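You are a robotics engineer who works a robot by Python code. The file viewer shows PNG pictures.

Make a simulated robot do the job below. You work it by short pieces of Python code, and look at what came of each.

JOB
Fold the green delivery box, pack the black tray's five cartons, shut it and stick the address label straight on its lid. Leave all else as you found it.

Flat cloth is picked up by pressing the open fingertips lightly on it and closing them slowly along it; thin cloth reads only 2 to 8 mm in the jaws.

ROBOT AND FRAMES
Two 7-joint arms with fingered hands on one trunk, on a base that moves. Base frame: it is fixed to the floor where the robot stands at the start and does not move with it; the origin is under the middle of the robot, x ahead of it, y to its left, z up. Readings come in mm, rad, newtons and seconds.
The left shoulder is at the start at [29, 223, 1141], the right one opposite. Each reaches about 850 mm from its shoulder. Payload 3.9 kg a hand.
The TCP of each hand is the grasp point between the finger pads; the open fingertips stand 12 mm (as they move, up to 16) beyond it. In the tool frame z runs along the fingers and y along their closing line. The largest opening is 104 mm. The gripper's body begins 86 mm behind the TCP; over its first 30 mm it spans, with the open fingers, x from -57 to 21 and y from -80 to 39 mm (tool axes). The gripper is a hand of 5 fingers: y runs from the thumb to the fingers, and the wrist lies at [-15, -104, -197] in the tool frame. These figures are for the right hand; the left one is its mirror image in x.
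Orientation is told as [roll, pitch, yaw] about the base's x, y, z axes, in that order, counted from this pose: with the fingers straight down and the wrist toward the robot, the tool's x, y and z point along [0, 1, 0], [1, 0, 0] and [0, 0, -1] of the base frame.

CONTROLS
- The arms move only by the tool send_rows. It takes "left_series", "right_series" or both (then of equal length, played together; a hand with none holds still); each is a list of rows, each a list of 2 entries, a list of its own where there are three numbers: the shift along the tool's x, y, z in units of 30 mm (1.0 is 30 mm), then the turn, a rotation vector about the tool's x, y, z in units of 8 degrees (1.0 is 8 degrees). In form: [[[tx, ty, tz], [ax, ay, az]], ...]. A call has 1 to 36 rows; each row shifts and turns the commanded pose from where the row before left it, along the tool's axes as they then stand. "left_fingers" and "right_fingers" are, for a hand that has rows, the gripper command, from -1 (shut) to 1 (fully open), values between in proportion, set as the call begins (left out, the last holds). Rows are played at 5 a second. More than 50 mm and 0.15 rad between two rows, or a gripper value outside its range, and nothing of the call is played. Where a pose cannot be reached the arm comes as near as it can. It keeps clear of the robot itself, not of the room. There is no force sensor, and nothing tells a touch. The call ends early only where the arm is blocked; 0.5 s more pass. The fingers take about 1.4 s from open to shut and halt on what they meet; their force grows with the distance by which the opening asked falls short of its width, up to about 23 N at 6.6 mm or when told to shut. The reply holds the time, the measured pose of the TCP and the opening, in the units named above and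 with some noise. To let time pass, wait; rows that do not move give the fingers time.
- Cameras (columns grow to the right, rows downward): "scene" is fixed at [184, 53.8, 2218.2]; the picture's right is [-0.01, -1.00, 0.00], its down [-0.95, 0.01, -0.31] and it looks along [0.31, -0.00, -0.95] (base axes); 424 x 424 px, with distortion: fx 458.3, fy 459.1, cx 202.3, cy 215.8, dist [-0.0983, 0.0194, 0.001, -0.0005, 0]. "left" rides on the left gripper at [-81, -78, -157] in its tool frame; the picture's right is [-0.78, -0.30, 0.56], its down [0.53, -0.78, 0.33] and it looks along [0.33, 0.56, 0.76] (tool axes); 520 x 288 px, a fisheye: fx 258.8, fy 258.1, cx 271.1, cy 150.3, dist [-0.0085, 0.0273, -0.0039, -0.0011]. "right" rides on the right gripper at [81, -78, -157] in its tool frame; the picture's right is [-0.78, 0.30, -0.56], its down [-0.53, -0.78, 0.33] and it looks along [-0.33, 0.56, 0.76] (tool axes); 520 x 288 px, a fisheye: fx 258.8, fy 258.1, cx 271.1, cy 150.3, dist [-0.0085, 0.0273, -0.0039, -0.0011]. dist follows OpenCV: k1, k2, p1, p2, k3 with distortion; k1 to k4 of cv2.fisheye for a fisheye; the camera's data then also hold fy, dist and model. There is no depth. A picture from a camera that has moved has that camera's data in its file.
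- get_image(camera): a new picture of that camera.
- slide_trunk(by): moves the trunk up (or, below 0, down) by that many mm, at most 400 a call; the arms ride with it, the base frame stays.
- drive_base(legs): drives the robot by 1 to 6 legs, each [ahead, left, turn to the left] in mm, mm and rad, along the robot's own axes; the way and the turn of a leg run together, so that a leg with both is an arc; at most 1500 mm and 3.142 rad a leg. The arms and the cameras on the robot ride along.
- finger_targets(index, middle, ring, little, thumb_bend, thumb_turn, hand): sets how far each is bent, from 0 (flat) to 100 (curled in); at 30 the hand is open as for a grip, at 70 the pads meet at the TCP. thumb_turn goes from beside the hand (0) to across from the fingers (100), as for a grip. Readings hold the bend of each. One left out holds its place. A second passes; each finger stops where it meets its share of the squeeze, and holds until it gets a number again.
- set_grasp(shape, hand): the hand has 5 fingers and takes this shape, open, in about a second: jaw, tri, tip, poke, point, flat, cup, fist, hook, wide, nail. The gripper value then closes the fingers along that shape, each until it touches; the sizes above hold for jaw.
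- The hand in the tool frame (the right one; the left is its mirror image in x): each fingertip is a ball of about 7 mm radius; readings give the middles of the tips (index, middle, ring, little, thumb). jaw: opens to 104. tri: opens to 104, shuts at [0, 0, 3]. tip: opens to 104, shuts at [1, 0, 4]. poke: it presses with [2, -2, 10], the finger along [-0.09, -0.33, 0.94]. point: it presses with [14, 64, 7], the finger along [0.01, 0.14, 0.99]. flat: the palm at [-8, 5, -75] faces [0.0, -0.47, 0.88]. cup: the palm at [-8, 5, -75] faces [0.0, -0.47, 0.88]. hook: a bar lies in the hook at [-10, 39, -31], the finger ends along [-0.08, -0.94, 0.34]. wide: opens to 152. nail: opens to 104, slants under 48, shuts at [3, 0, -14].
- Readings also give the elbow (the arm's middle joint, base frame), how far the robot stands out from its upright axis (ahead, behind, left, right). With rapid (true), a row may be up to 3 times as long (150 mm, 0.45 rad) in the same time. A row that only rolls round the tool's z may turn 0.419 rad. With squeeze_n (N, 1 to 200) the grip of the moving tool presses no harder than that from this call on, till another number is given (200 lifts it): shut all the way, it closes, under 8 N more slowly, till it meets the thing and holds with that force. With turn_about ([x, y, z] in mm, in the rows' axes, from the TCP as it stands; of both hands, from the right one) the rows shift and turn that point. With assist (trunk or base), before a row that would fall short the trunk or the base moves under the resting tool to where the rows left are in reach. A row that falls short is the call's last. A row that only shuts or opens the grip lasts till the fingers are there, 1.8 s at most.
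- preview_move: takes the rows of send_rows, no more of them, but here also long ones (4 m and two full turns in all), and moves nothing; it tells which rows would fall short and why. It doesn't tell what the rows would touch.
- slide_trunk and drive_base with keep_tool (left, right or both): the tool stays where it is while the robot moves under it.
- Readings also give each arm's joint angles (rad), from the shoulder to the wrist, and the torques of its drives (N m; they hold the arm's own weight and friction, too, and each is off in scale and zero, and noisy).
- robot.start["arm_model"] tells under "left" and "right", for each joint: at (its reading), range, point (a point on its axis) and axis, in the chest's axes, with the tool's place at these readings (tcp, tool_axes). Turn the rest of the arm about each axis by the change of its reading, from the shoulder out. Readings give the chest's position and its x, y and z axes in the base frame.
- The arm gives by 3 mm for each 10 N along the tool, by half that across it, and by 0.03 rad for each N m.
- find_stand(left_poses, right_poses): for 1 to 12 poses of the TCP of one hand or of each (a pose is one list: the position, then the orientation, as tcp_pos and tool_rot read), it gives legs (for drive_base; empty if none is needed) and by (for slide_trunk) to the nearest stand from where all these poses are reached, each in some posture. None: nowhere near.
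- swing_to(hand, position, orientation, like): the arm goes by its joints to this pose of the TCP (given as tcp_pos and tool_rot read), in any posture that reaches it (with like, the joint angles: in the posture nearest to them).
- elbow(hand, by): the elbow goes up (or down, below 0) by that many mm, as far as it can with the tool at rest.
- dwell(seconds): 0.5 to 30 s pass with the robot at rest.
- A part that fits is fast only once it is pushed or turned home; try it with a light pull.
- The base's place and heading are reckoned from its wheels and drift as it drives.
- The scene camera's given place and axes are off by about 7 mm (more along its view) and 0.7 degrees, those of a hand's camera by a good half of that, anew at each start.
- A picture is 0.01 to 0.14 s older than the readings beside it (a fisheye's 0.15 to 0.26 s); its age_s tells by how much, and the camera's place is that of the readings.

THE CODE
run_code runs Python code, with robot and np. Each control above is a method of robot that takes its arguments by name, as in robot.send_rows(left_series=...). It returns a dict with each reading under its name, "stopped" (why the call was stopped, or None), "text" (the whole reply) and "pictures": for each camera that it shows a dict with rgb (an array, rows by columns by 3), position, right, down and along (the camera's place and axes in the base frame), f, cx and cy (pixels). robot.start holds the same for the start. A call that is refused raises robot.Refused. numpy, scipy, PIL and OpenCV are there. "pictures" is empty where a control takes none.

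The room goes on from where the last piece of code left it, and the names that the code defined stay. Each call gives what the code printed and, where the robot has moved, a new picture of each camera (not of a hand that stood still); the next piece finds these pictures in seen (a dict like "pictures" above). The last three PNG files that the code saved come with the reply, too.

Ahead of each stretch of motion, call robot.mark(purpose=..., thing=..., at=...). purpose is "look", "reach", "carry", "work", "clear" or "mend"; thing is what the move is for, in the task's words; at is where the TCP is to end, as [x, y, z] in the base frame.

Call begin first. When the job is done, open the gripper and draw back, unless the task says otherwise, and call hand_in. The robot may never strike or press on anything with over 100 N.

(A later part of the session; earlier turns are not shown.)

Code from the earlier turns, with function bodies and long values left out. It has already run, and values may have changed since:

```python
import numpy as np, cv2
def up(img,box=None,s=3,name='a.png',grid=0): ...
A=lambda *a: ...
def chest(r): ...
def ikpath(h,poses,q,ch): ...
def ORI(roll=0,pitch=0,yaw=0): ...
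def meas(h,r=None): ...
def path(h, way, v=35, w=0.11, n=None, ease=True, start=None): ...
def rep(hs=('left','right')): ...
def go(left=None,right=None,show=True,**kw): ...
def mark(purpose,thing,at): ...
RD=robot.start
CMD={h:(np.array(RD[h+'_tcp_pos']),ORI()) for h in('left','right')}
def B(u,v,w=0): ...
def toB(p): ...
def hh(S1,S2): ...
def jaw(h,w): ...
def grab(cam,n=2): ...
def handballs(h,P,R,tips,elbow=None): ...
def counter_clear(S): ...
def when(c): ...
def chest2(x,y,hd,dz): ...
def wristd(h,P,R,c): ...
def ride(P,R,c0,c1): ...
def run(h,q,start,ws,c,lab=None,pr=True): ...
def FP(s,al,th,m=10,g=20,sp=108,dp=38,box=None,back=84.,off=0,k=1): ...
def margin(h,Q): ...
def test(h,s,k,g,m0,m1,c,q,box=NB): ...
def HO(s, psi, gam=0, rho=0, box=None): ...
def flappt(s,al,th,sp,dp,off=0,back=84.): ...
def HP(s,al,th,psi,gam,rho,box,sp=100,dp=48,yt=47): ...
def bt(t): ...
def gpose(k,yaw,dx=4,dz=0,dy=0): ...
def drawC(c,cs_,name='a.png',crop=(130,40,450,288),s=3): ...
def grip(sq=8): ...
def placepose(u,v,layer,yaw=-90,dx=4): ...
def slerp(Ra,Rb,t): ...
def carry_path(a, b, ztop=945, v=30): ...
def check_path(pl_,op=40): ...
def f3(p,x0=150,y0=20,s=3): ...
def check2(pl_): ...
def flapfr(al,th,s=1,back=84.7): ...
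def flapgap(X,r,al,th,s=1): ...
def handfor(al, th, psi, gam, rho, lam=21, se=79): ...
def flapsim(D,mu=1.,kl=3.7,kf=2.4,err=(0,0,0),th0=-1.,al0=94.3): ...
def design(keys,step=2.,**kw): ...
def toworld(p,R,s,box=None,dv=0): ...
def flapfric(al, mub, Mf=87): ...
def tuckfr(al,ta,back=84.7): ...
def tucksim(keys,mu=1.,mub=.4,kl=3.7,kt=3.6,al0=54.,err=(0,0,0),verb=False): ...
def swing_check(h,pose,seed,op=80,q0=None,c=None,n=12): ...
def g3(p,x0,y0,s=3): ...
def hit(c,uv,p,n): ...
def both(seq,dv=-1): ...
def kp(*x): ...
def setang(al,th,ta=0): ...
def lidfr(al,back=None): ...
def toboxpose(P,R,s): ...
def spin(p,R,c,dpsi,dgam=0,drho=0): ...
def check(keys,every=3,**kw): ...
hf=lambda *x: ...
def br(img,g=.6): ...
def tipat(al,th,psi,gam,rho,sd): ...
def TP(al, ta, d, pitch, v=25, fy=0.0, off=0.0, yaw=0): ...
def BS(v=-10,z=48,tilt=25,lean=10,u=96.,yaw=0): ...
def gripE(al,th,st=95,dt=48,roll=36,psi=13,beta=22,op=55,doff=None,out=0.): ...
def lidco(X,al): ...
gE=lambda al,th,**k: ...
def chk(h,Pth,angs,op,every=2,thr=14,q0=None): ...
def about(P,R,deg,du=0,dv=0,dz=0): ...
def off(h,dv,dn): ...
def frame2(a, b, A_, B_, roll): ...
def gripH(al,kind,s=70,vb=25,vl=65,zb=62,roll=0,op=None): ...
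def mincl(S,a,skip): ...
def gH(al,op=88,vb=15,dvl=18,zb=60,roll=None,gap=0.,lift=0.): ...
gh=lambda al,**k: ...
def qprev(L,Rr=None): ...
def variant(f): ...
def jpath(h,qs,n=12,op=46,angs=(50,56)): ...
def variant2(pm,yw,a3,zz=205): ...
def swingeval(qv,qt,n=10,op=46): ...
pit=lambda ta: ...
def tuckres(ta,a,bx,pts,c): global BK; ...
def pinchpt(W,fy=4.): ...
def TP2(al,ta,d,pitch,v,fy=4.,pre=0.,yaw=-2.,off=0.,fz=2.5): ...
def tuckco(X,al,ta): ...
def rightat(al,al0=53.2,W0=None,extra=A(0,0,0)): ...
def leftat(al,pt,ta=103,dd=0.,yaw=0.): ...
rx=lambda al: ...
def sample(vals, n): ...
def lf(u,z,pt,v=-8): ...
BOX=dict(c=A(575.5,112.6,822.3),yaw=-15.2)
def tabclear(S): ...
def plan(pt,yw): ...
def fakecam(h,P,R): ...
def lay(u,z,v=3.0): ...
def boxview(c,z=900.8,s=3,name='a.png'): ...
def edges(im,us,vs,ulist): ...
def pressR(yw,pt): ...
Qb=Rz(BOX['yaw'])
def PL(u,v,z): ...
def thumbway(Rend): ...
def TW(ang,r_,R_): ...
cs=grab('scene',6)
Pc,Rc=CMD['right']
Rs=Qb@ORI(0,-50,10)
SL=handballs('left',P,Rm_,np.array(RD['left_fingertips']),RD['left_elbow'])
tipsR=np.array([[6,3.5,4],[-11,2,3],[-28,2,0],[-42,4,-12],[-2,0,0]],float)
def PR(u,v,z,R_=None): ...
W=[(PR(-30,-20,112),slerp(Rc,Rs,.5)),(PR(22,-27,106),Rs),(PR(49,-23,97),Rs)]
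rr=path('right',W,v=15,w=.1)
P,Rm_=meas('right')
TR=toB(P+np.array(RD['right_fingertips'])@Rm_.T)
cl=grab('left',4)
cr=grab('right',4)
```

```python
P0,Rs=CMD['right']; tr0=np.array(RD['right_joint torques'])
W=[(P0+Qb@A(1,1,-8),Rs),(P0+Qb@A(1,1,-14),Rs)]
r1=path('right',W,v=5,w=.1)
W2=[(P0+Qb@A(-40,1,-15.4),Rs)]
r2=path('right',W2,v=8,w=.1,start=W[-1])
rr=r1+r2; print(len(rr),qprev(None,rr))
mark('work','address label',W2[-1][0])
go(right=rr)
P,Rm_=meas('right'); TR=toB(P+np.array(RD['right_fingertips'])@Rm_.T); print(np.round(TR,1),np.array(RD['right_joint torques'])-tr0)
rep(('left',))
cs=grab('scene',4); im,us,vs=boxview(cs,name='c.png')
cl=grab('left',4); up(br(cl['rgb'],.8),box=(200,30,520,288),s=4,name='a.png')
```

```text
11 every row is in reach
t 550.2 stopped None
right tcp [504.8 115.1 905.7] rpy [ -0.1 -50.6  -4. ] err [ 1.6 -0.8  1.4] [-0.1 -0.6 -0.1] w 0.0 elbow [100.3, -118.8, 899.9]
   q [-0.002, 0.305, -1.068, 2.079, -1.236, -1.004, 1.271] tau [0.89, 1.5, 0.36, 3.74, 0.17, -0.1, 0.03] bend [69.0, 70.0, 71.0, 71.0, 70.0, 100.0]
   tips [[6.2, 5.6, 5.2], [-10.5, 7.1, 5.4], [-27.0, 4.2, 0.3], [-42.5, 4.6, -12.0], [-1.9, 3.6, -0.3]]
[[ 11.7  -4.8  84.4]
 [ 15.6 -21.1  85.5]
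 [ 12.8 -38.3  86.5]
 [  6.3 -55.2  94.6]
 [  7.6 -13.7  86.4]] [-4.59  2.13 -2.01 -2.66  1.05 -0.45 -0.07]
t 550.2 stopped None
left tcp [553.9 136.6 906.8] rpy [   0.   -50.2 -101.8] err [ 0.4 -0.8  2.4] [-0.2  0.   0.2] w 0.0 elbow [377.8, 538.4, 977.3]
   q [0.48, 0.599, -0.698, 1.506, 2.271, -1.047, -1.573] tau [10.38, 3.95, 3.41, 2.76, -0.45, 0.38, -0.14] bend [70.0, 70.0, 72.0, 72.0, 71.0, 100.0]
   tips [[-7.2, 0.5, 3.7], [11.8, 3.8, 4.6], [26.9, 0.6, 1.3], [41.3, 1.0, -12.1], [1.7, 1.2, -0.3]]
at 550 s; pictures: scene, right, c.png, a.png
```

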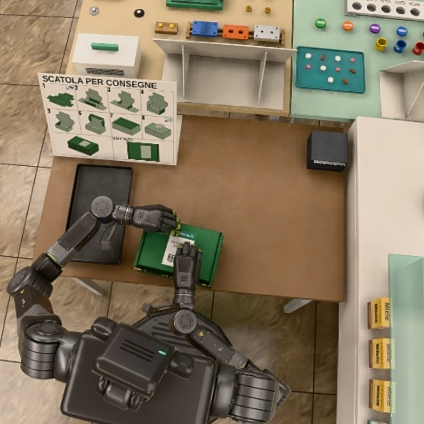

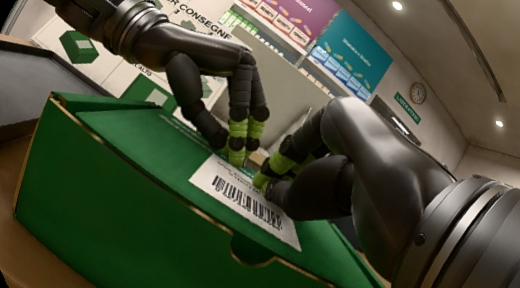

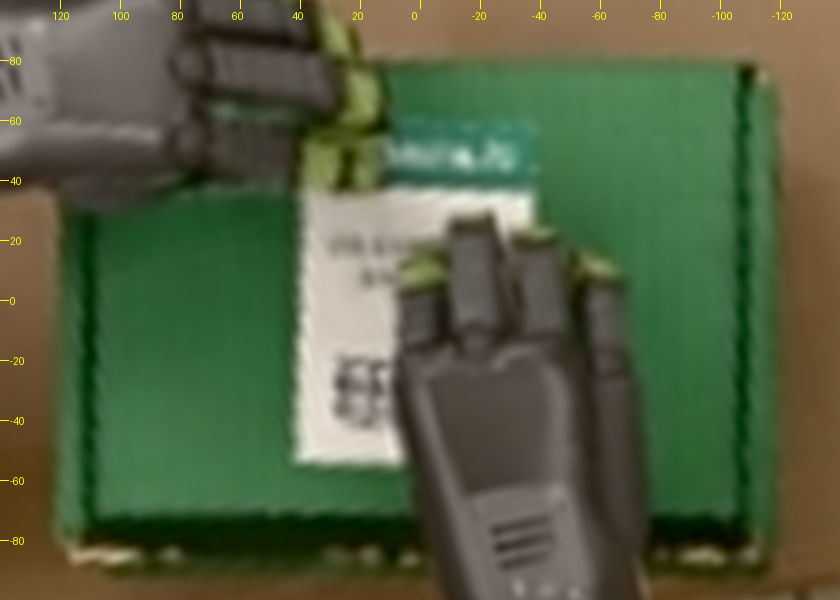

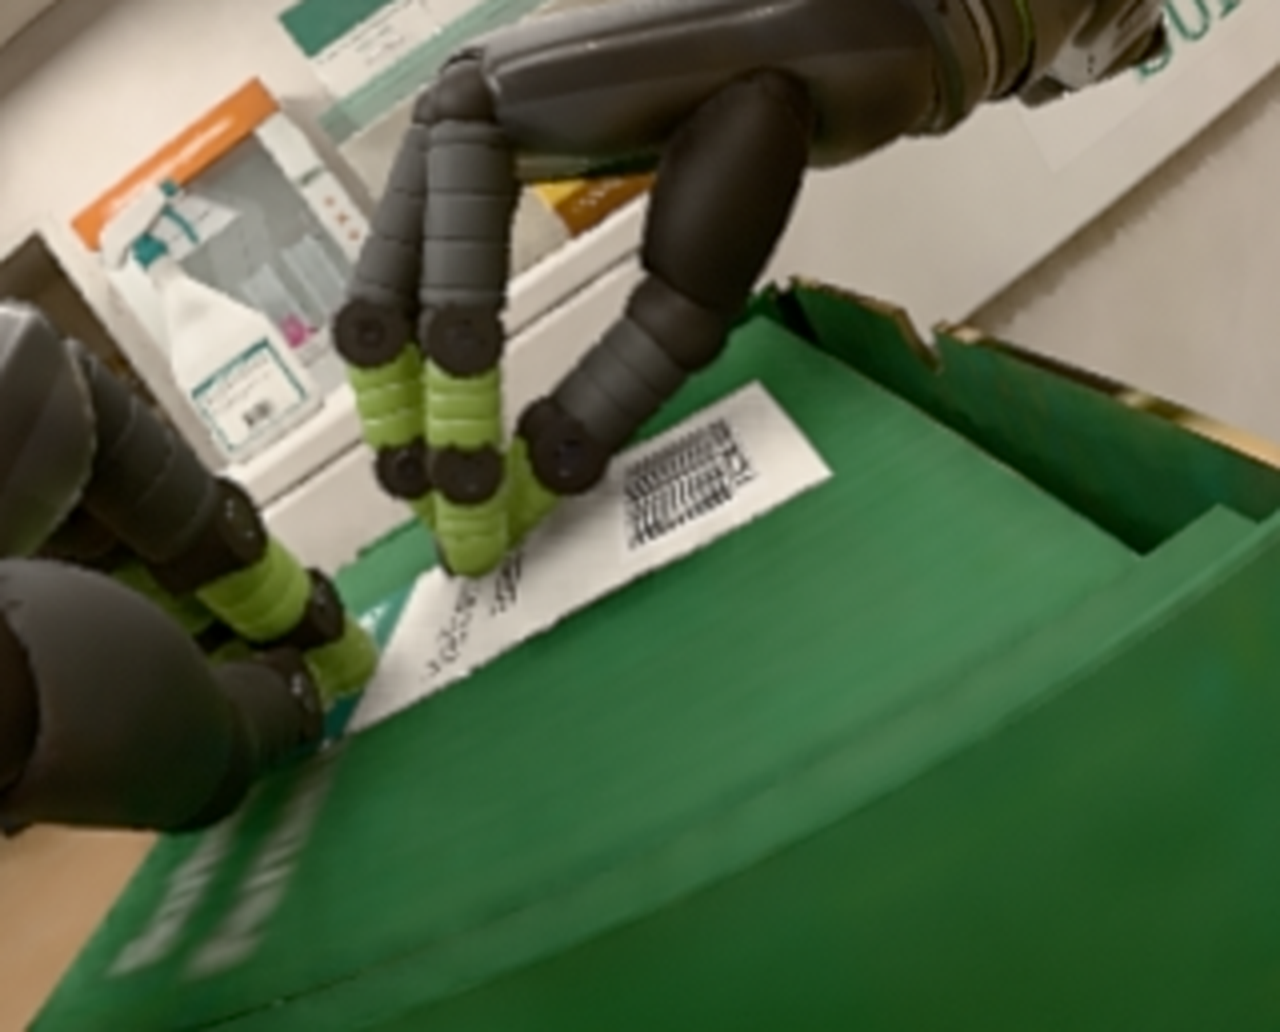

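```python
P1,Rs=CMD['right']
a=(P1+Qb@A(-59,1,-2.6),Rs)
r1=path('right',[a],v=10,w=.1)
b=[(a[0]+Qb@A(2,4,14),Rs),(P1+Qb@A(-8,32,14),Rs),(P1+Qb@A(2,35,7),Rs),(P1+Qb@A(2,35,-.3),Rs)]
r2=path('right',b,v=14,w=.1,start=a)
c=(P1+Qb@A(-59,36,-2.8),Rs)
r3=path('right',[c],v=10,w=.1,start=b[-1])
rr=r1+r2+r3; print(len(rr),qprev(None,rr))
P,Rm_=meas('left'); SL=handballs('left',P,Rm_,np.array(RD['left_fingertips']),RD['left_elbow'])
print([hh(SL,handballs('right',p,R_,np.array(RD['right_fingertips']))) for p,R_ in b])
if 'every row' in qprev(None,rr) and len(rr)<=36:
    mark('work','address label',c[0])
    go(right=rr)
    P,Rm_=meas('right'); TR=toB(P+np.array(RD['right_fingertips'])@Rm_.T); print(np.round(TR,1),np.array(RD['right_joint torques'])-tr0)
    rep(('left',))
    cs=grab('scene',4); im,us,vs=boxview(cs,name='c.png')
    cl=grab('left',4); up(br(cl['rgb'],.8),box=(200,30,520,288),s=4,name='a.png')
    cr=grab('right',4); up(br(cr['rgb'],.8),s=2.5,name='b.png')
```

```text
24 every row is in reach
['index2-indexT:75', 'index2-middleT:21', 'index2-middleT:10', 'index2-middle2:10']
t 555.9 stopped None
right tcp [455.9 164.1 902.9] rpy [ -0.1 -50.8  -4. ] err [ 1.2 -1.   1.4] [-0.1 -0.8 -0.1] w 0.0 elbow [112.3, -109.4, 899.6]
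   q [0.051, 0.269, -1.335, 2.053, -1.347, -1.239, 1.316] tau [0.66, 0.07, 0.29, 3.76, 0.4, 0.14, 0.02] bend [68.0, 69.0, 72.0, 71.0, 70.0, 100.0]
   tips [[6.6, 4.9, 4.6], [-12.2, 7.9, 4.0], [-27.0, 1.4, -0.2], [-42.9, 4.0, -11.8], [-2.3, 3.6, 0.4]]
[[-48.6  31.1  81.5]
 [-44.   12.9  84.2]
 [-48.7  -3.   81.8]
 [-53.2 -19.9  91.2]
 [-51.1  21.7  83.1]] [-4.82  0.7  -2.08 -2.64  1.28 -0.21 -0.08]
t 555.9 stopped None
left tcp [554.  136.5 906.9] rpy [ 1.000e-01 -5.020e+01 -1.019e+02] err [ 0.5 -0.9  2.5] [-0.2  0.   0.2] w 0.0 elbow [377.8, 538.4, 977.3]
   q [0.48, 0.599, -0.698, 1.506, 2.271, -1.047, -1.573] tau [10.81, 4.39, 2.73, 2.91, -0.29, 0.04, -0.18] bend [70.0, 70.0, 72.0, 72.0, 71.0, 100.0]
   tips [[-7.2, 0.5, 3.7], [11.8, 3.8, 4.6], [26.9, 0.6, 1.3], [41.3, 1.0, -12.1], [1.7, 1.2, -0.3]]
at 556 s; pictures: scene, right, c.png, a.png, b.png
```

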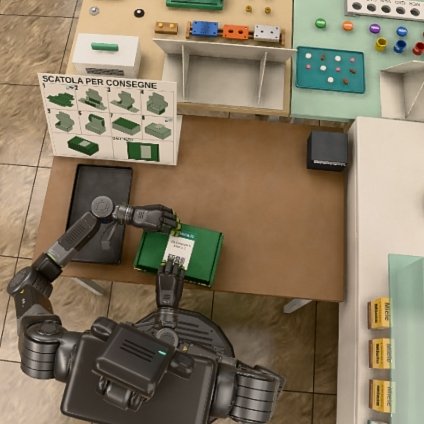

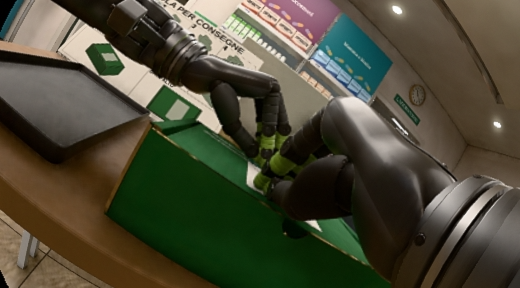

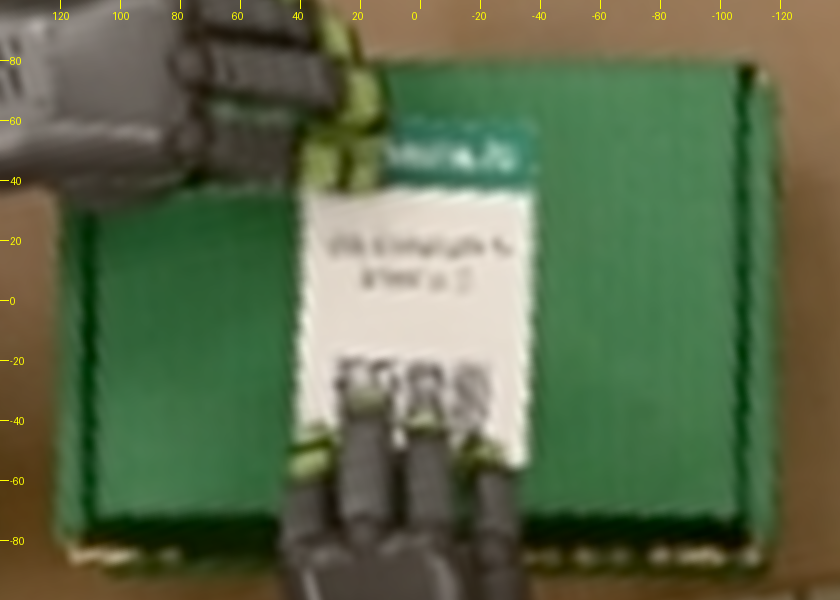

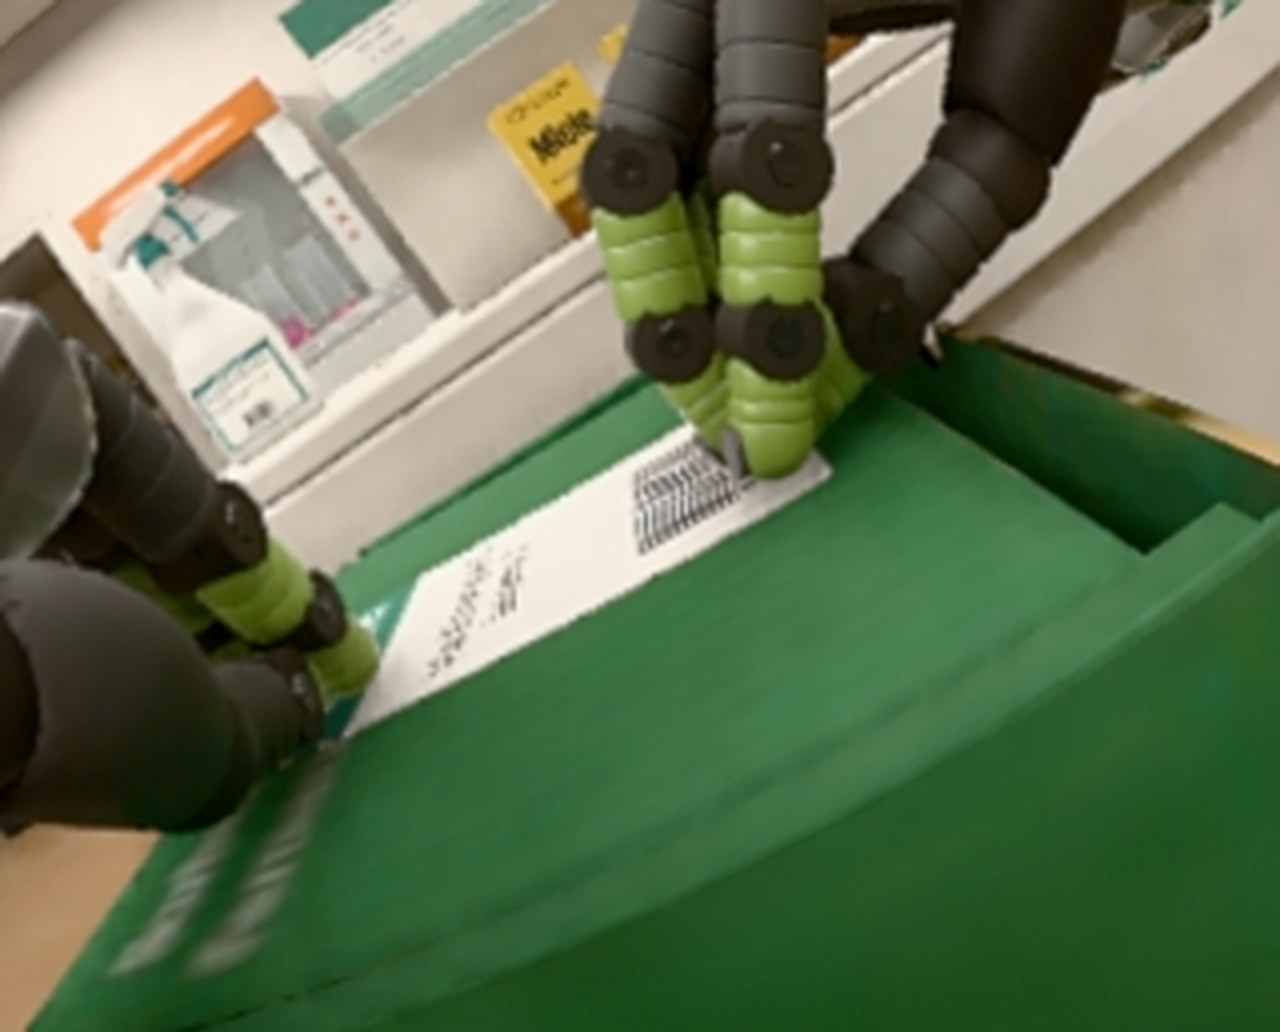

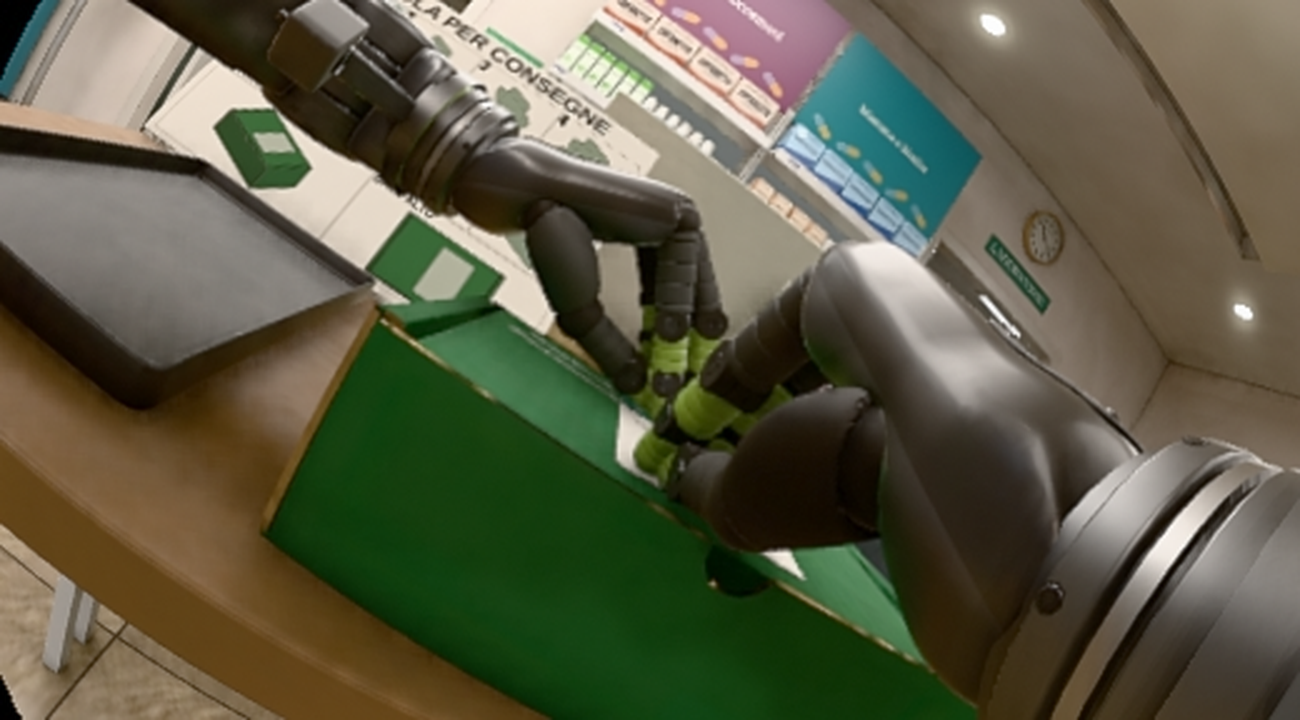

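```python
PLc,RLc=CMD['left']; P1,Rs=CMD['right']
Rq=Qb@ORI(0,-58,8)
WL=[(PLc+Qb@A(0,2,18),RLc),(PLc+Qb@A(0,45,75),RLc),(PLc+Qb@A(-5,120,105),RLc)]
WR=[(P1+Qb@A(-3,0,17),Rs),(PR(-100,6,98,Rq),Rq),(PR(-106,2,72,Rq),Rq),(PR(-104,1,48,Rq),Rq)]
rr=path('right',WR,v=14,w=.1); rl=path('left',WL,n=len(rr)); print(len(rr),len(rl),qprev(rl,rr))
for p,R_ in WR:
    S=handballs('right',p,R_,np.array(RD['right_fingertips']))
    # distance of the hand to the shut box
    d=min((np.linalg.norm(np.maximum(np.abs(toB(c)-A(-2.5,1,39.5))-A(83,120,39.5),0))-r_,n) for n,c,r_ in S)
    print(np.round(toB(p)),d,min(c[2]-r_ for n,c,r_ in S))
```

```text
10 10 right hand would fall short: row 4, 5, 6 (row 4: the arm would meet the robot's body; short by 17.0 mm and 0.052 rad; no clear posture reaches the last pose from here; it does with the base -71.0 mm ahead and 71.0 to the left; it 
[-58.  24.  96.] (np.float64(10.69306870954659), 'indexT') 911.9930687095466
[-105.   16.   98.] (np.float64(17.663787691575124), 'indexT') 892.3907546540597
[-111.   12.   72.] (np.float64(9.097100782818227), 'middleT') 866.3907546540597
[-109.   11.   48.] (np.float64(7.097100782818171), 'middleT') 842.3907546540597
at 556 s; pictures: scene
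```

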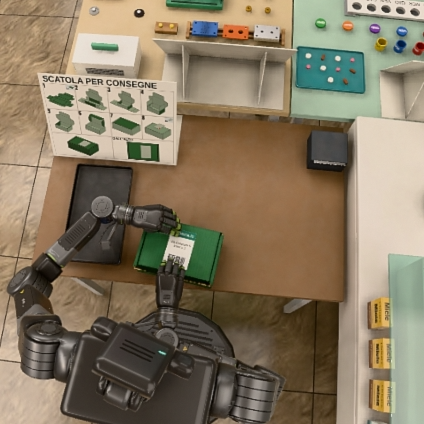

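```python
for yw,pt in [(20,50),(25,45),(30,50),(35,50),(30,40),(20,35),(10,30),(40,45)]:
    Rq=Qb@ORI(0,-pt,yw)
    WR=[(P1+Qb@A(-3,0,17),slerp(Rs,Rq,.1)),(PR(-100,8,98,Rq),Rq),(PR(-108,8,72,Rq),Rq),(PR(-108,8,48,Rq),Rq)]
    rr=path('right',WR,v=14,w=.12)
    S=handballs('right',WR[-1][0],Rq,np.array(RD['right_fingertips']))
    f=sorted([(-(toB(c)[0]+r_),n,np.round(toB(c)).tolist()) for n,c,r_ in S if toB(c)[2]<82])[:4]
    print(yw,pt,len(rr),qprev(None,rr)[:110],[(round(-a_),n,c) for a_,n,c in f])
```

```text
20 50 11 right hand would fall short: row 5, 6, 7 (row 5: the arm would meet the robot's body; short by 15.0 mm and 0.0 [(-95, 'middle2', [-103.0, 9.0, 73.0]), (-95, 'middle2', [-103.0, 9.0, 62.0]), (-96, 'middleT', [-103.0, 8.0, 52.0]), (-98, 'ring2', [-106.0, -8.0, 60.0])]
25 45 11 right hand would fall short: row 7, 9, 10, 11 (row 7: the arm would meet the robot's body; short by 9.0 mm and [(-93, 'middle2', [-101.0, 10.0, 72.0]), (-94, 'middle2', [-102.0, 10.0, 62.0]), (-95, 'ring2', [-103.0, -7.0, 80.0]), (-95, 'ring2', [-103.0, -8.0, 70.0])]
30 50 11 right hand would fall short: row 7, 8, 9, 10, 11 (row 7: the arm would meet the robot's body; short by 9.0 mm  [(-93, 'littleT', [-101.0, -25.0, 59.0]), (-95, 'ring2', [-103.0, -8.0, 60.0]), (-95, 'middle2', [-103.0, 10.0, 73.0]), (-95, 'ringT', [-102.0, -7.0, 50.0])]
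35 50 11 every row is in reach [(-91, 'littleT', [-98.0, -24.0, 59.0]), (-93, 'little2', [-101.0, -26.0, 67.0]), (-94, 'ring2', [-102.0, -7.0, 60.0]), (-94, 'ringT', [-101.0, -7.0, 50.0])]
30 40 11 every row is in reach [(-90, 'middle2', [-98.0, 13.0, 82.0]), (-91, 'ring2', [-99.0, -6.0, 80.0]), (-91, 'middle2', [-99.0, 12.0, 72.0]), (-92, 'littleT', [-99.0, -24.0, 61.0])]
20 35 11 right hand would fall short: row 6 (row 6: the arm would meet the robot's body; short by 12.0 mm and 0.052 rad [(-86, 'middle2', [-94.0, 12.0, 81.0]), (-89, 'middle2', [-97.0, 11.0, 71.0]), (-91, 'ring2', [-99.0, -6.0, 80.0]), (-92, 'middle2', [-100.0, 10.0, 61.0])]
10 30 10 right hand would fall short: row 4, 5, 6 (row 4: the arm would meet the robot's body; short by 6.0 mm and 0.05 [(-83, 'middle2', [-91.0, 10.0, 79.0]), (-87, 'middle2', [-95.0, 9.0, 70.0]), (-91, 'middle2', [-99.0, 9.0, 60.0]), (-91, 'ring2', [-99.0, -7.0, 79.0])]
40 45 12 every row is in reach [(-87, 'littleT', [-94.0, -22.0, 60.0]), (-88, 'little2', [-96.0, -24.0, 68.0]), (-90, 'little2', [-98.0, -26.0, 76.0]), (-91, 'ring2', [-99.0, -6.0, 80.0])]
at 556 s; pictures: scene
```

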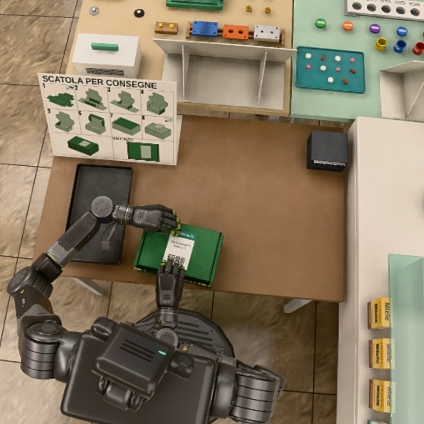

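```python
Rq=Qb@ORI(0,-43,33)
WR=[(P1+Qb@A(-3,0,17),slerp(Rs,Rq,.1)),(PR(-100,14,99,Rq),Rq),(PR(-110,15,78,Rq),Rq),(PR(-109,15,46,Rq),Rq)]
rr=path('right',WR,v=14,w=.12); rl=path('left',WL,n=len(rr)); t_=qprev(rl,rr); print(len(rr),t_)
def dbox(p,R_):
    S=handballs('right',p,R_,np.array(RD['right_fingertips']))
    return min((round(np.linalg.norm(np.maximum(np.abs(toB(c)-A(-2.5,1,39.5))-A(83,120,39.5),0))-r_,1),n) for n,c,r_ in S),round(min(c[2]-r_ for n,c,r_ in S))
for i in range(len(WR)-1):
    for s in (0,.5,1): print(dbox(WR[i][0]*(1-s)+WR[i+1][0]*s,slerp(WR[i][1],WR[i+1][1],s)),end=' ')
if 'every row' in t_:
    mark('mend','green delivery box',WR[-1][0])
    go(left=rl,right=rr)
    P,Rm_=meas('right'); print(np.round(toB(P+np.array(RD['right_fingertips'])@Rm_.T),1))
    cs=grab('scene',8); im,us,vs=boxview(cs,name='c.png'); edges(im,us,vs,[30,10,-5,-48])
    cl=grab('left',4); up(br(cl['rgb'],.8),s=2.5,name='a.png')
    cr=grab('right',4); up(br(cr['rgb'],.8),s=2.5,name='b.png')
```

```text
11 every row is in reach
((np.float64(10.6), 'indexT'), 912) ((np.float64(12.0), 'indexT'), 913) ((np.float64(16.0), 'ringT'), 915) ((np.float64(16.0), 'ringT'), 915) ((np.float64(10.0), 'ringT'), 904) ((np.float64(10.7), 'ringT'), 894) ((np.float64(10.7), 'ringT'), 894) ((np.float64(6.6), 'littleT'), 878) ((np.float64(6.1), 'littleT'), 862) t 559.2 stopped None
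left tcp [ 576.8  255.4 1008.6] rpy [  -0.3  -49.9 -101.5] err [-0.8  0.4 -0.8] [0.1 0.2 0.3] w 0.0 elbow [375.0, 612.9, 1036.9]
   q [0.508, 0.887, -0.518, 1.62, 2.456, -1.211, -1.438] tau [11.98, 6.22, 5.71, 3.06, 1.01, 0.24, -0.04] bend [72.0, 69.0, 71.0, 71.0, 73.0, 100.0]
   tips [[-5.9, -1.9, 2.0], [10.0, 6.9, 6.5], [27.1, 4.4, -0.1], [41.9, 5.3, -11.8], [3.4, 2.5, -1.0]]
right tcp [395.3 177.7 866.9] rpy [ -0.2 -43.5  19. ] err [ 1.7 -0.7 -2.2] [ 0.  -0.5 -0.1] w 0.0 elbow [104.7, -193.9, 929.8]
   q [0.091, 0.546, -1.443, 2.201, -1.157, -0.963, 1.333] tau [2.66, 2.04, 1.98, 6.46, -0.87, 0.21, 0.09] bend [71.0, 69.0, 72.0, 71.0, 70.0, 100.0]
   tips [[5.6, 1.8, 3.0], [-12.2, 7.9, 4.0], [-27.4, 0.8, -1.6], [-42.4, 6.5, -12.1], [-4.6, 3.6, -0.2]]
[[-116.3   28.6   43.6]
 [-102.4   16.4   47.2]
 [-101.7   -1.3   46.4]
 [ -96.2  -15.5   58. ]
 [-111.5   19.5   47.2]]
30 label 39.3 -37.3 mid 1.0 | lid gaps 110.7 -107.7 mid 1.5
10 label 39.7 -37.0 mid 1.3 | lid gaps 110.7 -107.3 mid 1.7
-5 label 40.3 -36.7 mid 1.8 | lid gaps 110.3 -107.3 mid 1.5
-48 label 40.7 -35.3 mid 2.7 | lid gaps 110.7 -107.0 mid 1.8
at 559 s; pictures: scene, right, left, c.png, a.png, b.png
```

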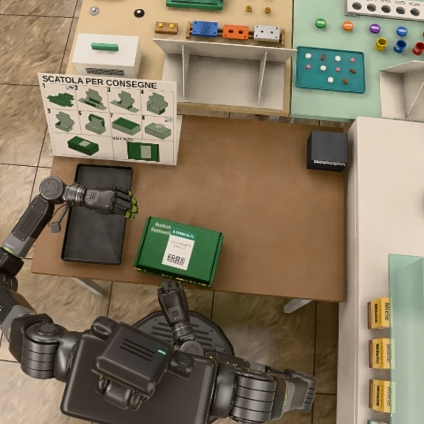

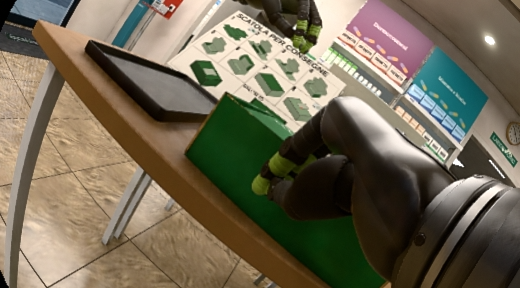

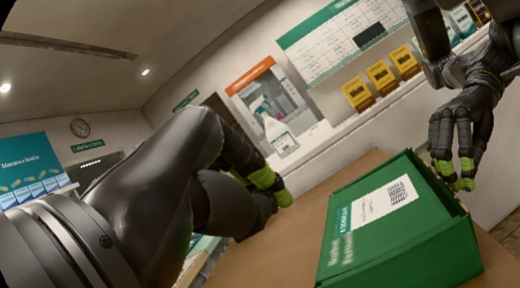

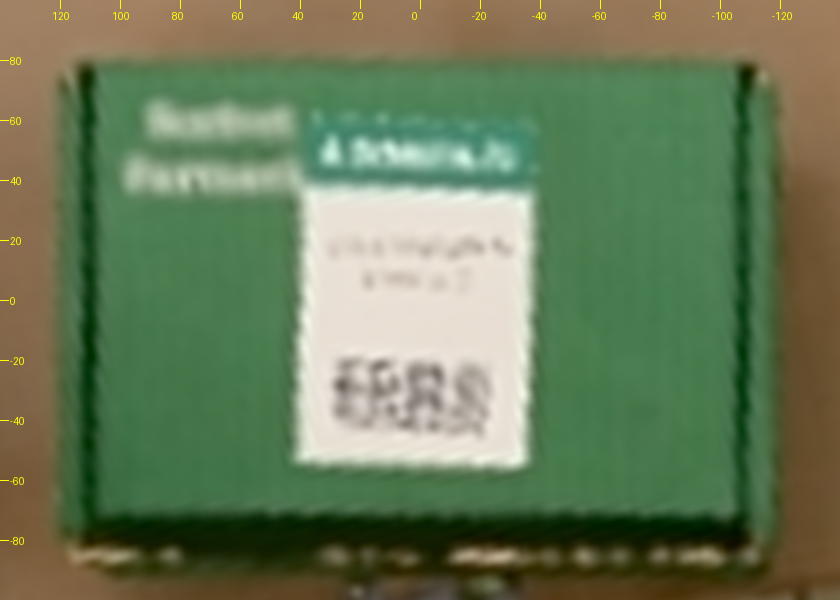

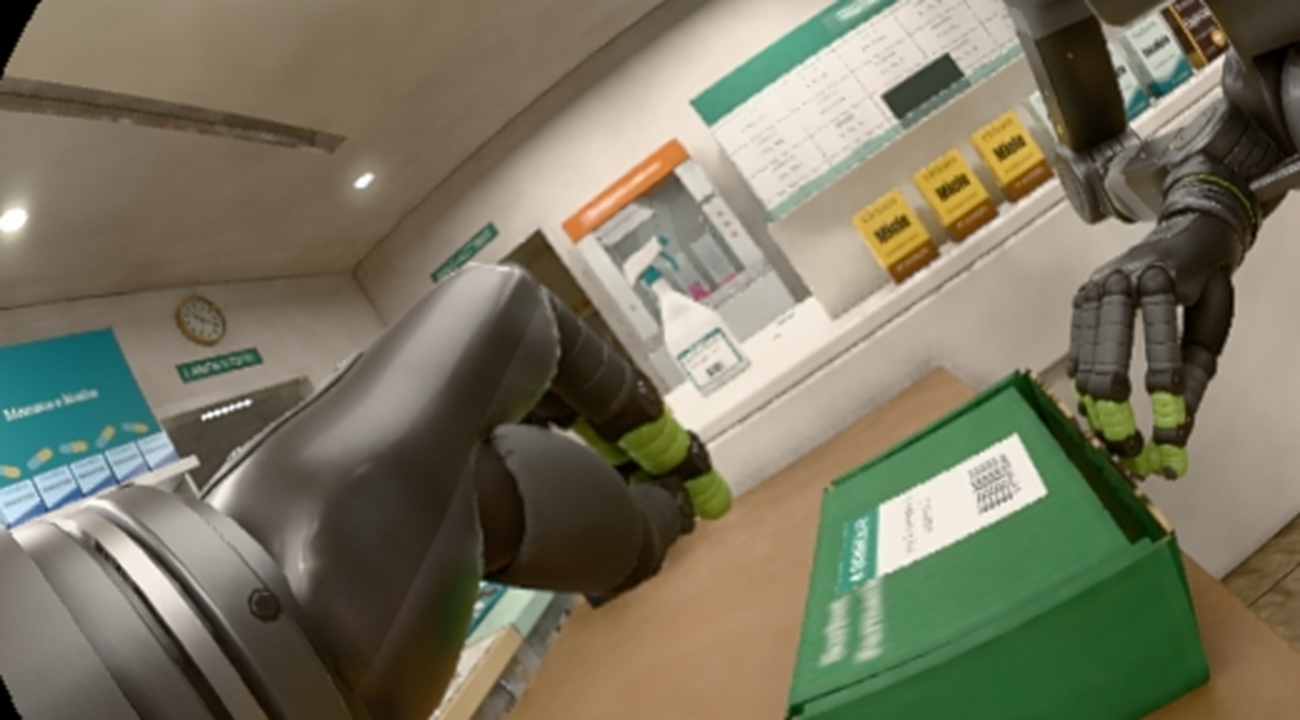

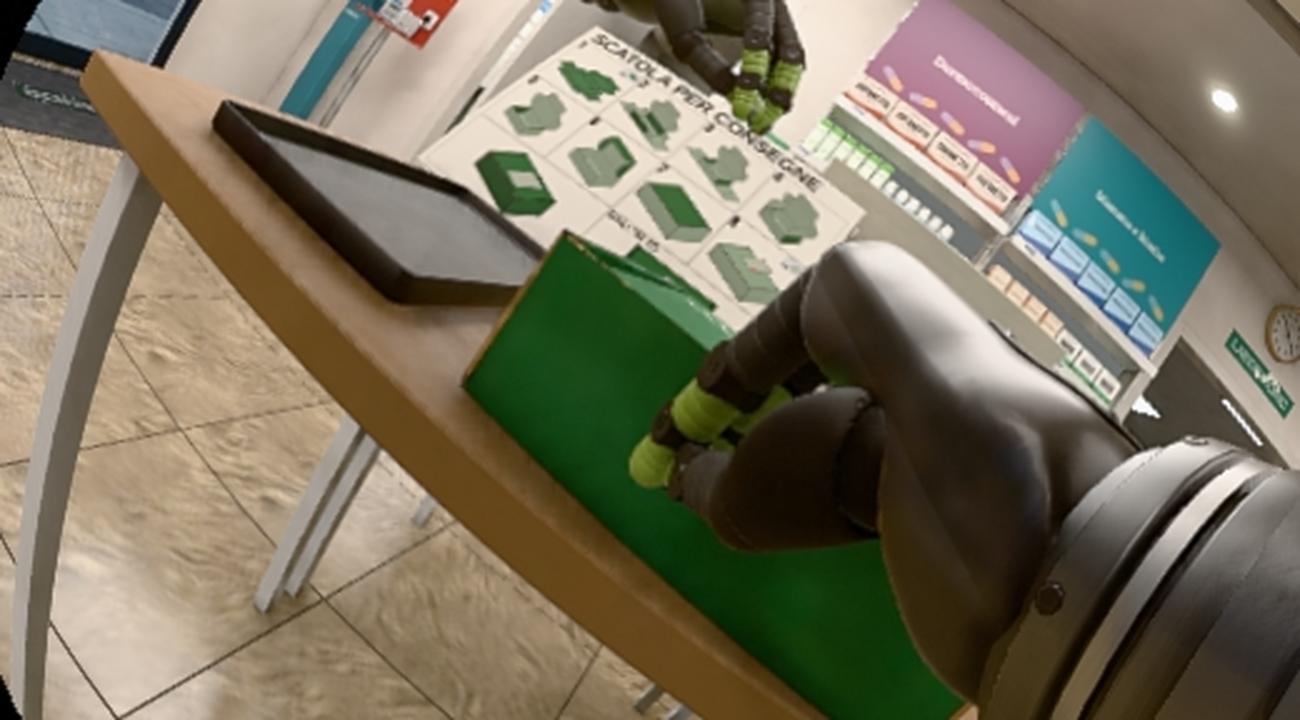

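```python
P2,Rq=CMD['right']; PLc,RLc=CMD['left']
WR=[(P2+Qb@A(62,0,0),Rq)]
rr=path('right',WR,v=8,w=.1); rl=path('left',[(PLc+Qb@A(-25,60,10),RLc)],n=len(rr)); t_=qprev(rl,rr); print(len(rr),t_)
if 'every row' in t_:
    mark('mend','green delivery box',WR[-1][0])
    go(left=rl,right=rr,left_fingers=1)
    P,Rm_=meas('right'); print(np.round(toB(P+np.array(RD['right_fingertips'])@Rm_.T),1))
    BOX['c']=B(55,0,0)
    cs=grab('scene',8); im,us,vs=boxview(cs,name='c.png')
    cl=grab('left',4); up(br(cl['rgb'],.8),s=2.5,name='a.png')
```

```text
10 every row is in reach
t 561.6 stopped None
left tcp [ 567.3  319.2 1018.1] rpy [  -0.3  -49.9 -101.5] err [-0.6 -0.1 -1.3] [0.1 0.2 0.3] w 97.8 elbow [349.3, 645.7, 1059.0]
   q [0.408, 1.019, -0.419, 1.611, 2.569, -1.316, -1.503] tau [11.16, 8.35, 5.38, 3.44, 1.14, 0.14, -0.02] bend [33.0, 30.0, 30.0, 30.0, 34.0, 97.0]
   tips [[-6.6, 53.5, 4.1], [10.8, 58.5, 4.1], [27.5, 59.8, 0.6], [42.7, 58.0, -19.8], [0.8, -59.4, 2.6]]
right tcp [454.  162.6 866. ] rpy [ -0.3 -43.5  19. ] err [ 0.2 -0.8 -3.1] [-0.1 -0.5 -0.2] w 0.0 elbow [140.4, -201.9, 934.1]
   q [0.22, 0.538, -1.365, 2.142, -0.986, -0.897, 1.335] tau [6.01, 1.61, 3.6, 6.42, -0.83, 0.27, 0.06] bend [71.0, 69.0, 72.0, 71.0, 70.0, 100.0]
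   tips [[5.6, 1.8, 3.0], [-12.2, 7.9, 4.0], [-27.4, 0.8, -1.6], [-42.4, 6.5, -12.1], [-4.6, 3.6, -0.2]]
[[-55.7  28.1  42.7]
 [-41.8  15.9  46.3]
 [-41.1  -1.7  45.5]
 [-35.6 -16.   57.1]
 [-50.9  19.1  46.3]]
at 564 s; pictures: scene, right, left, c.png, a.png
```

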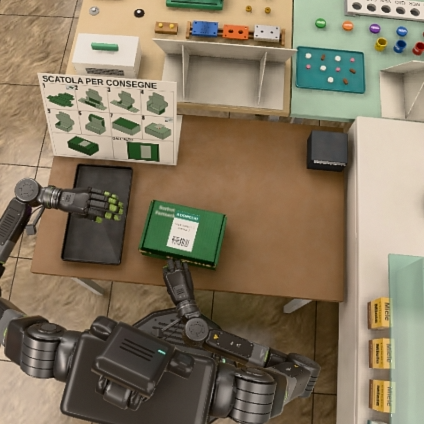

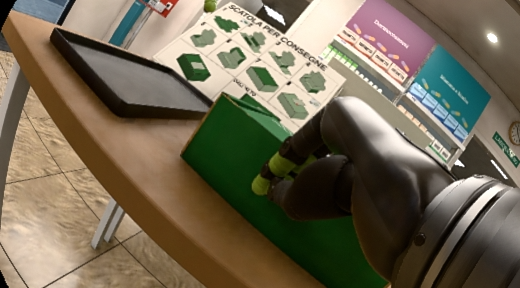

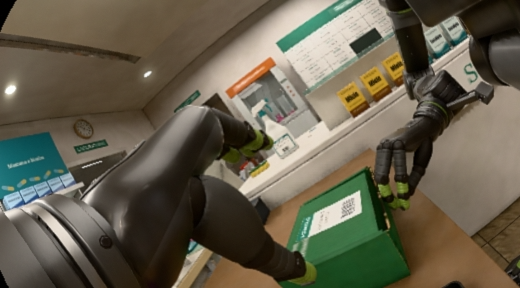

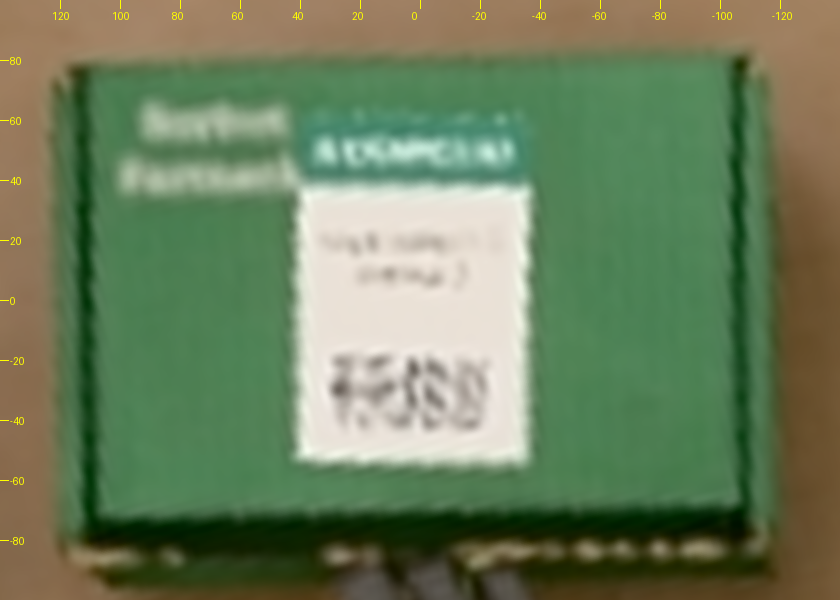

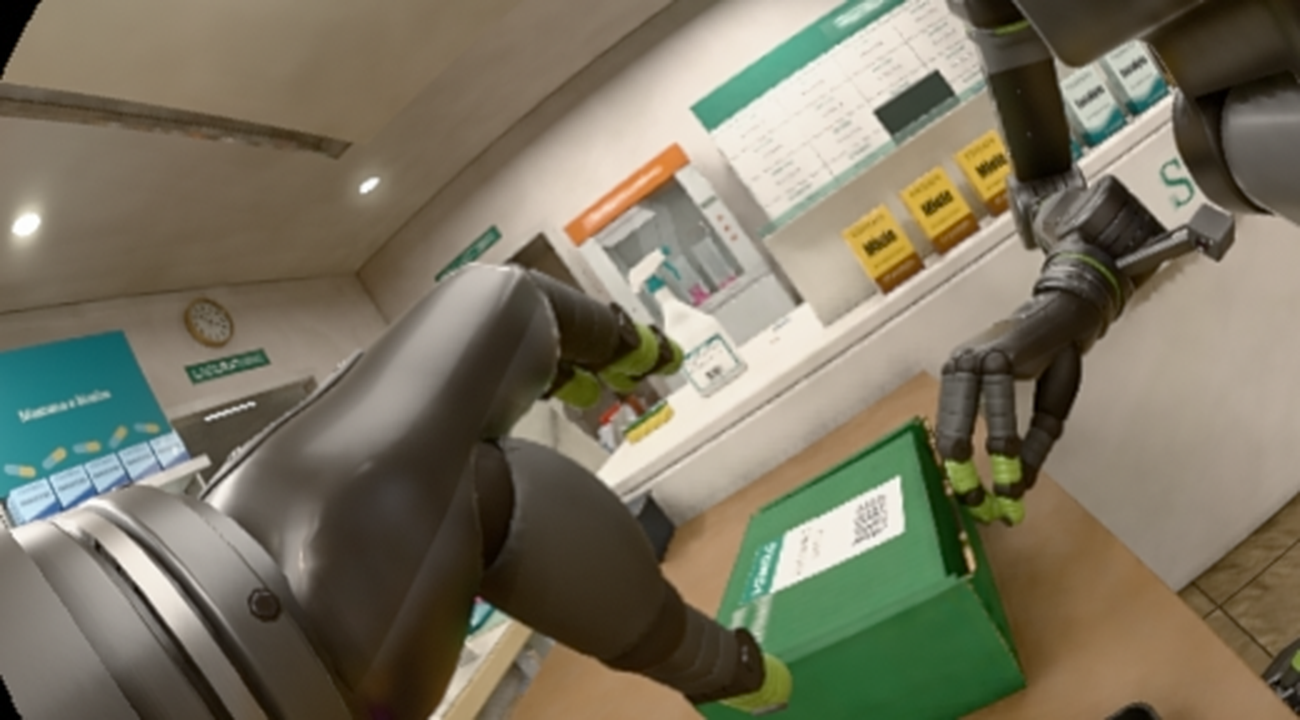

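```python
P2,Rq=CMD['right']; Rf=Qb@ORI(0,-45,25)
Wa=[(P2+Qb@A(-22,-2,6),Rq),(P2+Qb@A(-36,-12,60),Rq)]
Wb=[(P2+Qb@A(-40,-45,125),slerp(Rq,Rf,.6)),(P2+Qb@A(-40,-85,175),Rf)]
ra=path('right',Wa,v=18,w=.12); rb=path('right',Wb,v=20,w=.12,start=Wa[-1]); t_=qprev(None,ra+rb); print(len(ra),len(rb),t_)
if 'every row' in t_:
    mark('clear','green delivery box',Wb[-1][0])
    go(right=ra,show=False)
    go(right=rb,right_fingers=2*104/152-1)
    cs=grab('scene',8); im,us,vs=boxview(cs,name='c.png')
    cl=grab('left',6); up(br(cl['rgb'],.8),box=(250,130,450,288),s=6,name='a.png')
    cr=grab('right',6); up(br(cr['rgb'],.8),s=2.5,name='b.png')
```

```text
6 9 right hand would fall short: row 8, 9, 10, 11, 12, 13, 14, 15 (row 8: the arm would meet the robot's body; short by 7.0 mm and 0.0 rad; no clear posture reaches the last pose from here; it does with the base 71.0 mm ahead and 71.0
at 566 s; pictures: scene
```

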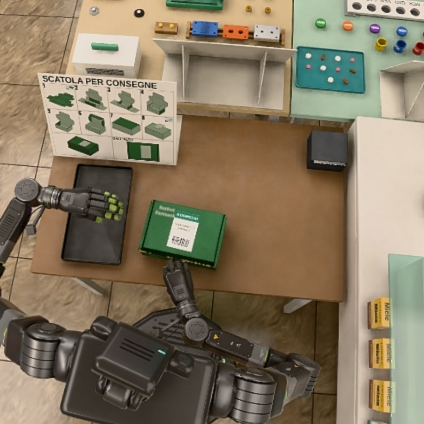

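```python
best=None
for du,dv,dz,yw,pt in [(-20,-120,130,45,45),(-10,-110,130,33,43),(0,-130,140,45,45),(10,-130,140,33,43),(-20,-140,110,33,43),(0,-150,120,50,50),(20,-150,150,40,45)]:
    Rf=Qb@ORI(0,-pt,yw)
    Wa=[(P2+Qb@A(-20,-3,6),Rq),(P2+Qb@A(-28,-28,60),slerp(Rq,Rf,.4))]
    Wb=[(P2+Qb@A((du-28)/2,(dv-28)/2-5,(dz+60)/2+8),slerp(Rq,Rf,.8)),(P2+Qb@A(du,dv,dz),Rf)]
    ra=path('right',Wa,v=18,w=.12); rb=path('right',Wb,v=20,w=.12,start=Wa[-1]); t_=qprev(None,ra+rb)
    S=handballs('right',Wb[-1][0],Rf,jaw('right',104))
    d=min((round(np.linalg.norm(np.maximum(np.abs(toB(c)-A(-2.5,1,39.5))-A(83,120,39.5),0))-r_,1),n) for n,c,r_ in S)
    print((du,dv,dz,yw,pt),len(ra),len(rb),t_[:100],d,counter_clear(S),np.round(Wb[-1][0]))
```

```text
(-20, -120, 130, 45, 45) 6 7 right hand would fall short: row 9, 10, 11, 12, 13 (row 9: joint 4 at its end (1 is at the shoulder) (np.float64(85.0), 'thumbT') (263, 'wrist') [405.  52. 999.]
(-10, -110, 130, 33, 43) 6 7 right hand would fall short: row 9, 10, 11, 12, 13 (row 9: joint 4 at its end (1 is at the shoulder) (np.float64(82.9), 'thumbT') (309, 'wrist') [417.  59. 999.]
(0, -130, 140, 45, 45) 6 8 right hand would fall short: row 10, 11, 12, 13, 14 (row 10: joint 4 at its end (1 is at the shoulde (np.float64(78.6), 'thumbT') (250, 'wrist') [ 422.   37. 1009.]
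(10, -130, 140, 33, 43) 6 9 right hand would fall short: row 10, 11, 12, 13, 14, 15 (row 10: joint 4 at its end (1 is at the sho (np.float64(76.6), 'thumbT') (287, 'wrist') [ 432.   35. 1009.]
(-20, -140, 110, 33, 43) 6 8 right hand would fall short: row 10, 11, 12, 13, 14 (row 10: joint 4 at its end (1 is at the shoulde (np.float64(83.9), 'thumbT') (279, 'wrist') [400.  32. 979.]
(0, -150, 120, 50, 50) 6 9 every row is in reach (np.float64(66.5), 'thumbT') (212, 'wrist') [417.  18. 989.]
(20, -150, 150, 40, 45) 6 10 right hand would fall short: row 10, 11, 12, 13, 14, 15, 16 (row 10: joint 4 at its end (1 is at the (np.float64(82.5), 'thumbT') (242, 'wrist') [ 437.   13. 1019.]
at 568 s; pictures: scene
```

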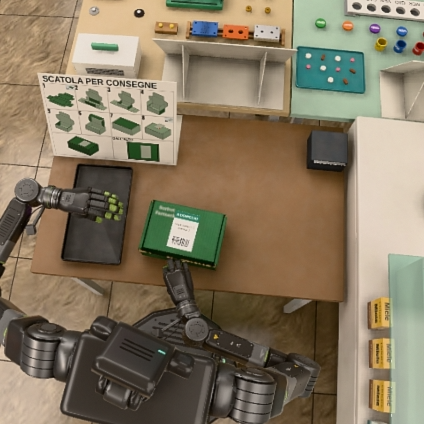

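```python
qR=np.array(RD['right_joint angles']); ch=chest(RD)
res=[]
for du,dv,dz,yw,pt in [(0,-150,120,50,50),(10,-130,165,50,62),(20,-170,165,45,62),(30,-200,150,35,60),(60,-230,140,25,55),(20,-110,180,50,68),(40,-210,160,30,62),(0,-170,150,50,60)]:
    Rf=Qb@ORI(0,-pt,yw)
    Wa=[(P2+Qb@A(-20,-3,6),Rq),(P2+Qb@A(-28,-28,60),slerp(Rq,Rf,.4))]
    Wb=[(P2+Qb@A((du-28)/2-8,(dv-28)/2,(dz+60)/2+12),slerp(Rq,Rf,.8)),(P2+Qb@A(du,dv,dz),Rf)]
    ra=path('right',Wa,v=18,w=.12); rb=path('right',Wb,v=24,w=.12,start=Wa[-1]); t_=qprev(None,ra+rb)
    S=handballs('right',Wb[-1][0],Rf,jaw('right',104))
    d=min((round(np.linalg.norm(np.maximum(np.abs(toB(c)-A(-2.5,1,39.5))-A(83,120,39.5),0))-r_,1),n) for n,c,r_ in S)
    try: ik=ikpath('right',Wa+Wb,qR,ch); e=ik[-1]
    except Exception as ex: e=repr(ex)
    print((du,dv,dz,yw,pt),len(ra),len(rb),t_[:90],d,counter_clear(S),np.round(Wb[-1][0]),e)
```

```text
(0, -150, 120, 50, 50) 6 8 every row is in reach (np.float64(66.5), 'thumbT') (212, 'wrist') [417.  18. 989.] (array([ 0.32309211,  1.34772993, -1.15961345,  2.47289221, -1.39415298,
       -0.42029849,  2.20415121]), np.float64(0.09078860732227655), array([  79.08178855, -351.40225851, 1137.3519877 ]))
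(10, -130, 165, 50, 62) 6 8 every row is in reach (np.float64(78.5), 'thumbT') (225, 'wrist') [ 432.   35. 1034.] (array([ 0.37580054,  1.27439378, -1.19002965,  2.46379594, -1.60534276,
       -0.53772446,  2.36761918]), np.float64(0.06399750390758523), array([  92.43818752, -346.66639421, 1117.51777636]))
(20, -170, 165, 45, 62) 6 10 every row is in reach (np.float64(87.8), 'thumbT') (200, 'wrist') [ 432.   -6. 1034.] (array([ 0.35103555,  1.3906607 , -1.19310384,  2.45644828, -1.65738822,
       -0.64851386,  2.46328766]), np.float64(0.05855370197409605), array([  75.69294758, -354.24702679, 1150.78074096]))
(30, -200, 150, 35, 60) 6 11 every row is in reach (np.float64(93.5), 'thumbT') (198, 'wrist') [ 434.  -38. 1019.] (array([ 0.27056852,  1.40664036, -1.18882387,  2.47056157, -1.50094578,
       -0.78649943,  2.27696884]), np.float64(0.04106911902474324), array([  68.62172286, -353.91605375, 1153.38839865]))
(60, -230, 140, 25, 55) 6 12 right hand would fall short: row 12, 13 (row 12: joint 4 at its end (1 is at the shoulder) (np.float64(110.3), 'thumbT') (203, 'wrist') [ 456.  -74. 1009.] (array([ 0.2524468 ,  1.39439694, -1.10767536,  2.47849259, -1.19582228,
       -0.84115091,  2.06388736]), np.float64(0.031521240712948505), array([  69.75106784, -353.36647317, 1150.11849793]))
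(20, -110, 180, 50, 68) 6 8 every row is in reach (np.float64(86.0), 'thumbT') (240, 'wrist') [ 447.   52. 1049.] (array([ 0.42945971,  1.17181102, -1.22951375,  2.42448481, -1.64855541,
       -0.58741052,  2.36801952]), np.float64(0.043436500564690554), array([ 112.30389915, -337.42819222, 1091.34859409]))
(40, -210, 160, 30, 62) 6 12 every row is in reach (np.float64(103.3), 'thumbT') (204, 'wrist') [ 442.  -50. 1029.] (array([ 0.25453866,  1.38982169, -1.17039329,  2.48327   , -1.44456109,
       -0.87007694,  2.20383119]), np.float64(0.27647281175445276), array([  69.3697697 , -352.83792212, 1147.98295342]))
(0, -170, 150, 50, 60) 6 9 every row is in reach (np.float64(85.7), 'thumbT') (187, 'wrist') [ 413.   -2. 1019.] (array([ 0.36902257,  1.43045317, -1.25271611,  2.43619449, -1.83359194,
       -0.61965334,  2.62900527]), np.float64(0.07161483916165326), array([  71.1012564 , -356.02736266, 1162.56502001]))
at 573 s; pictures: scene
```

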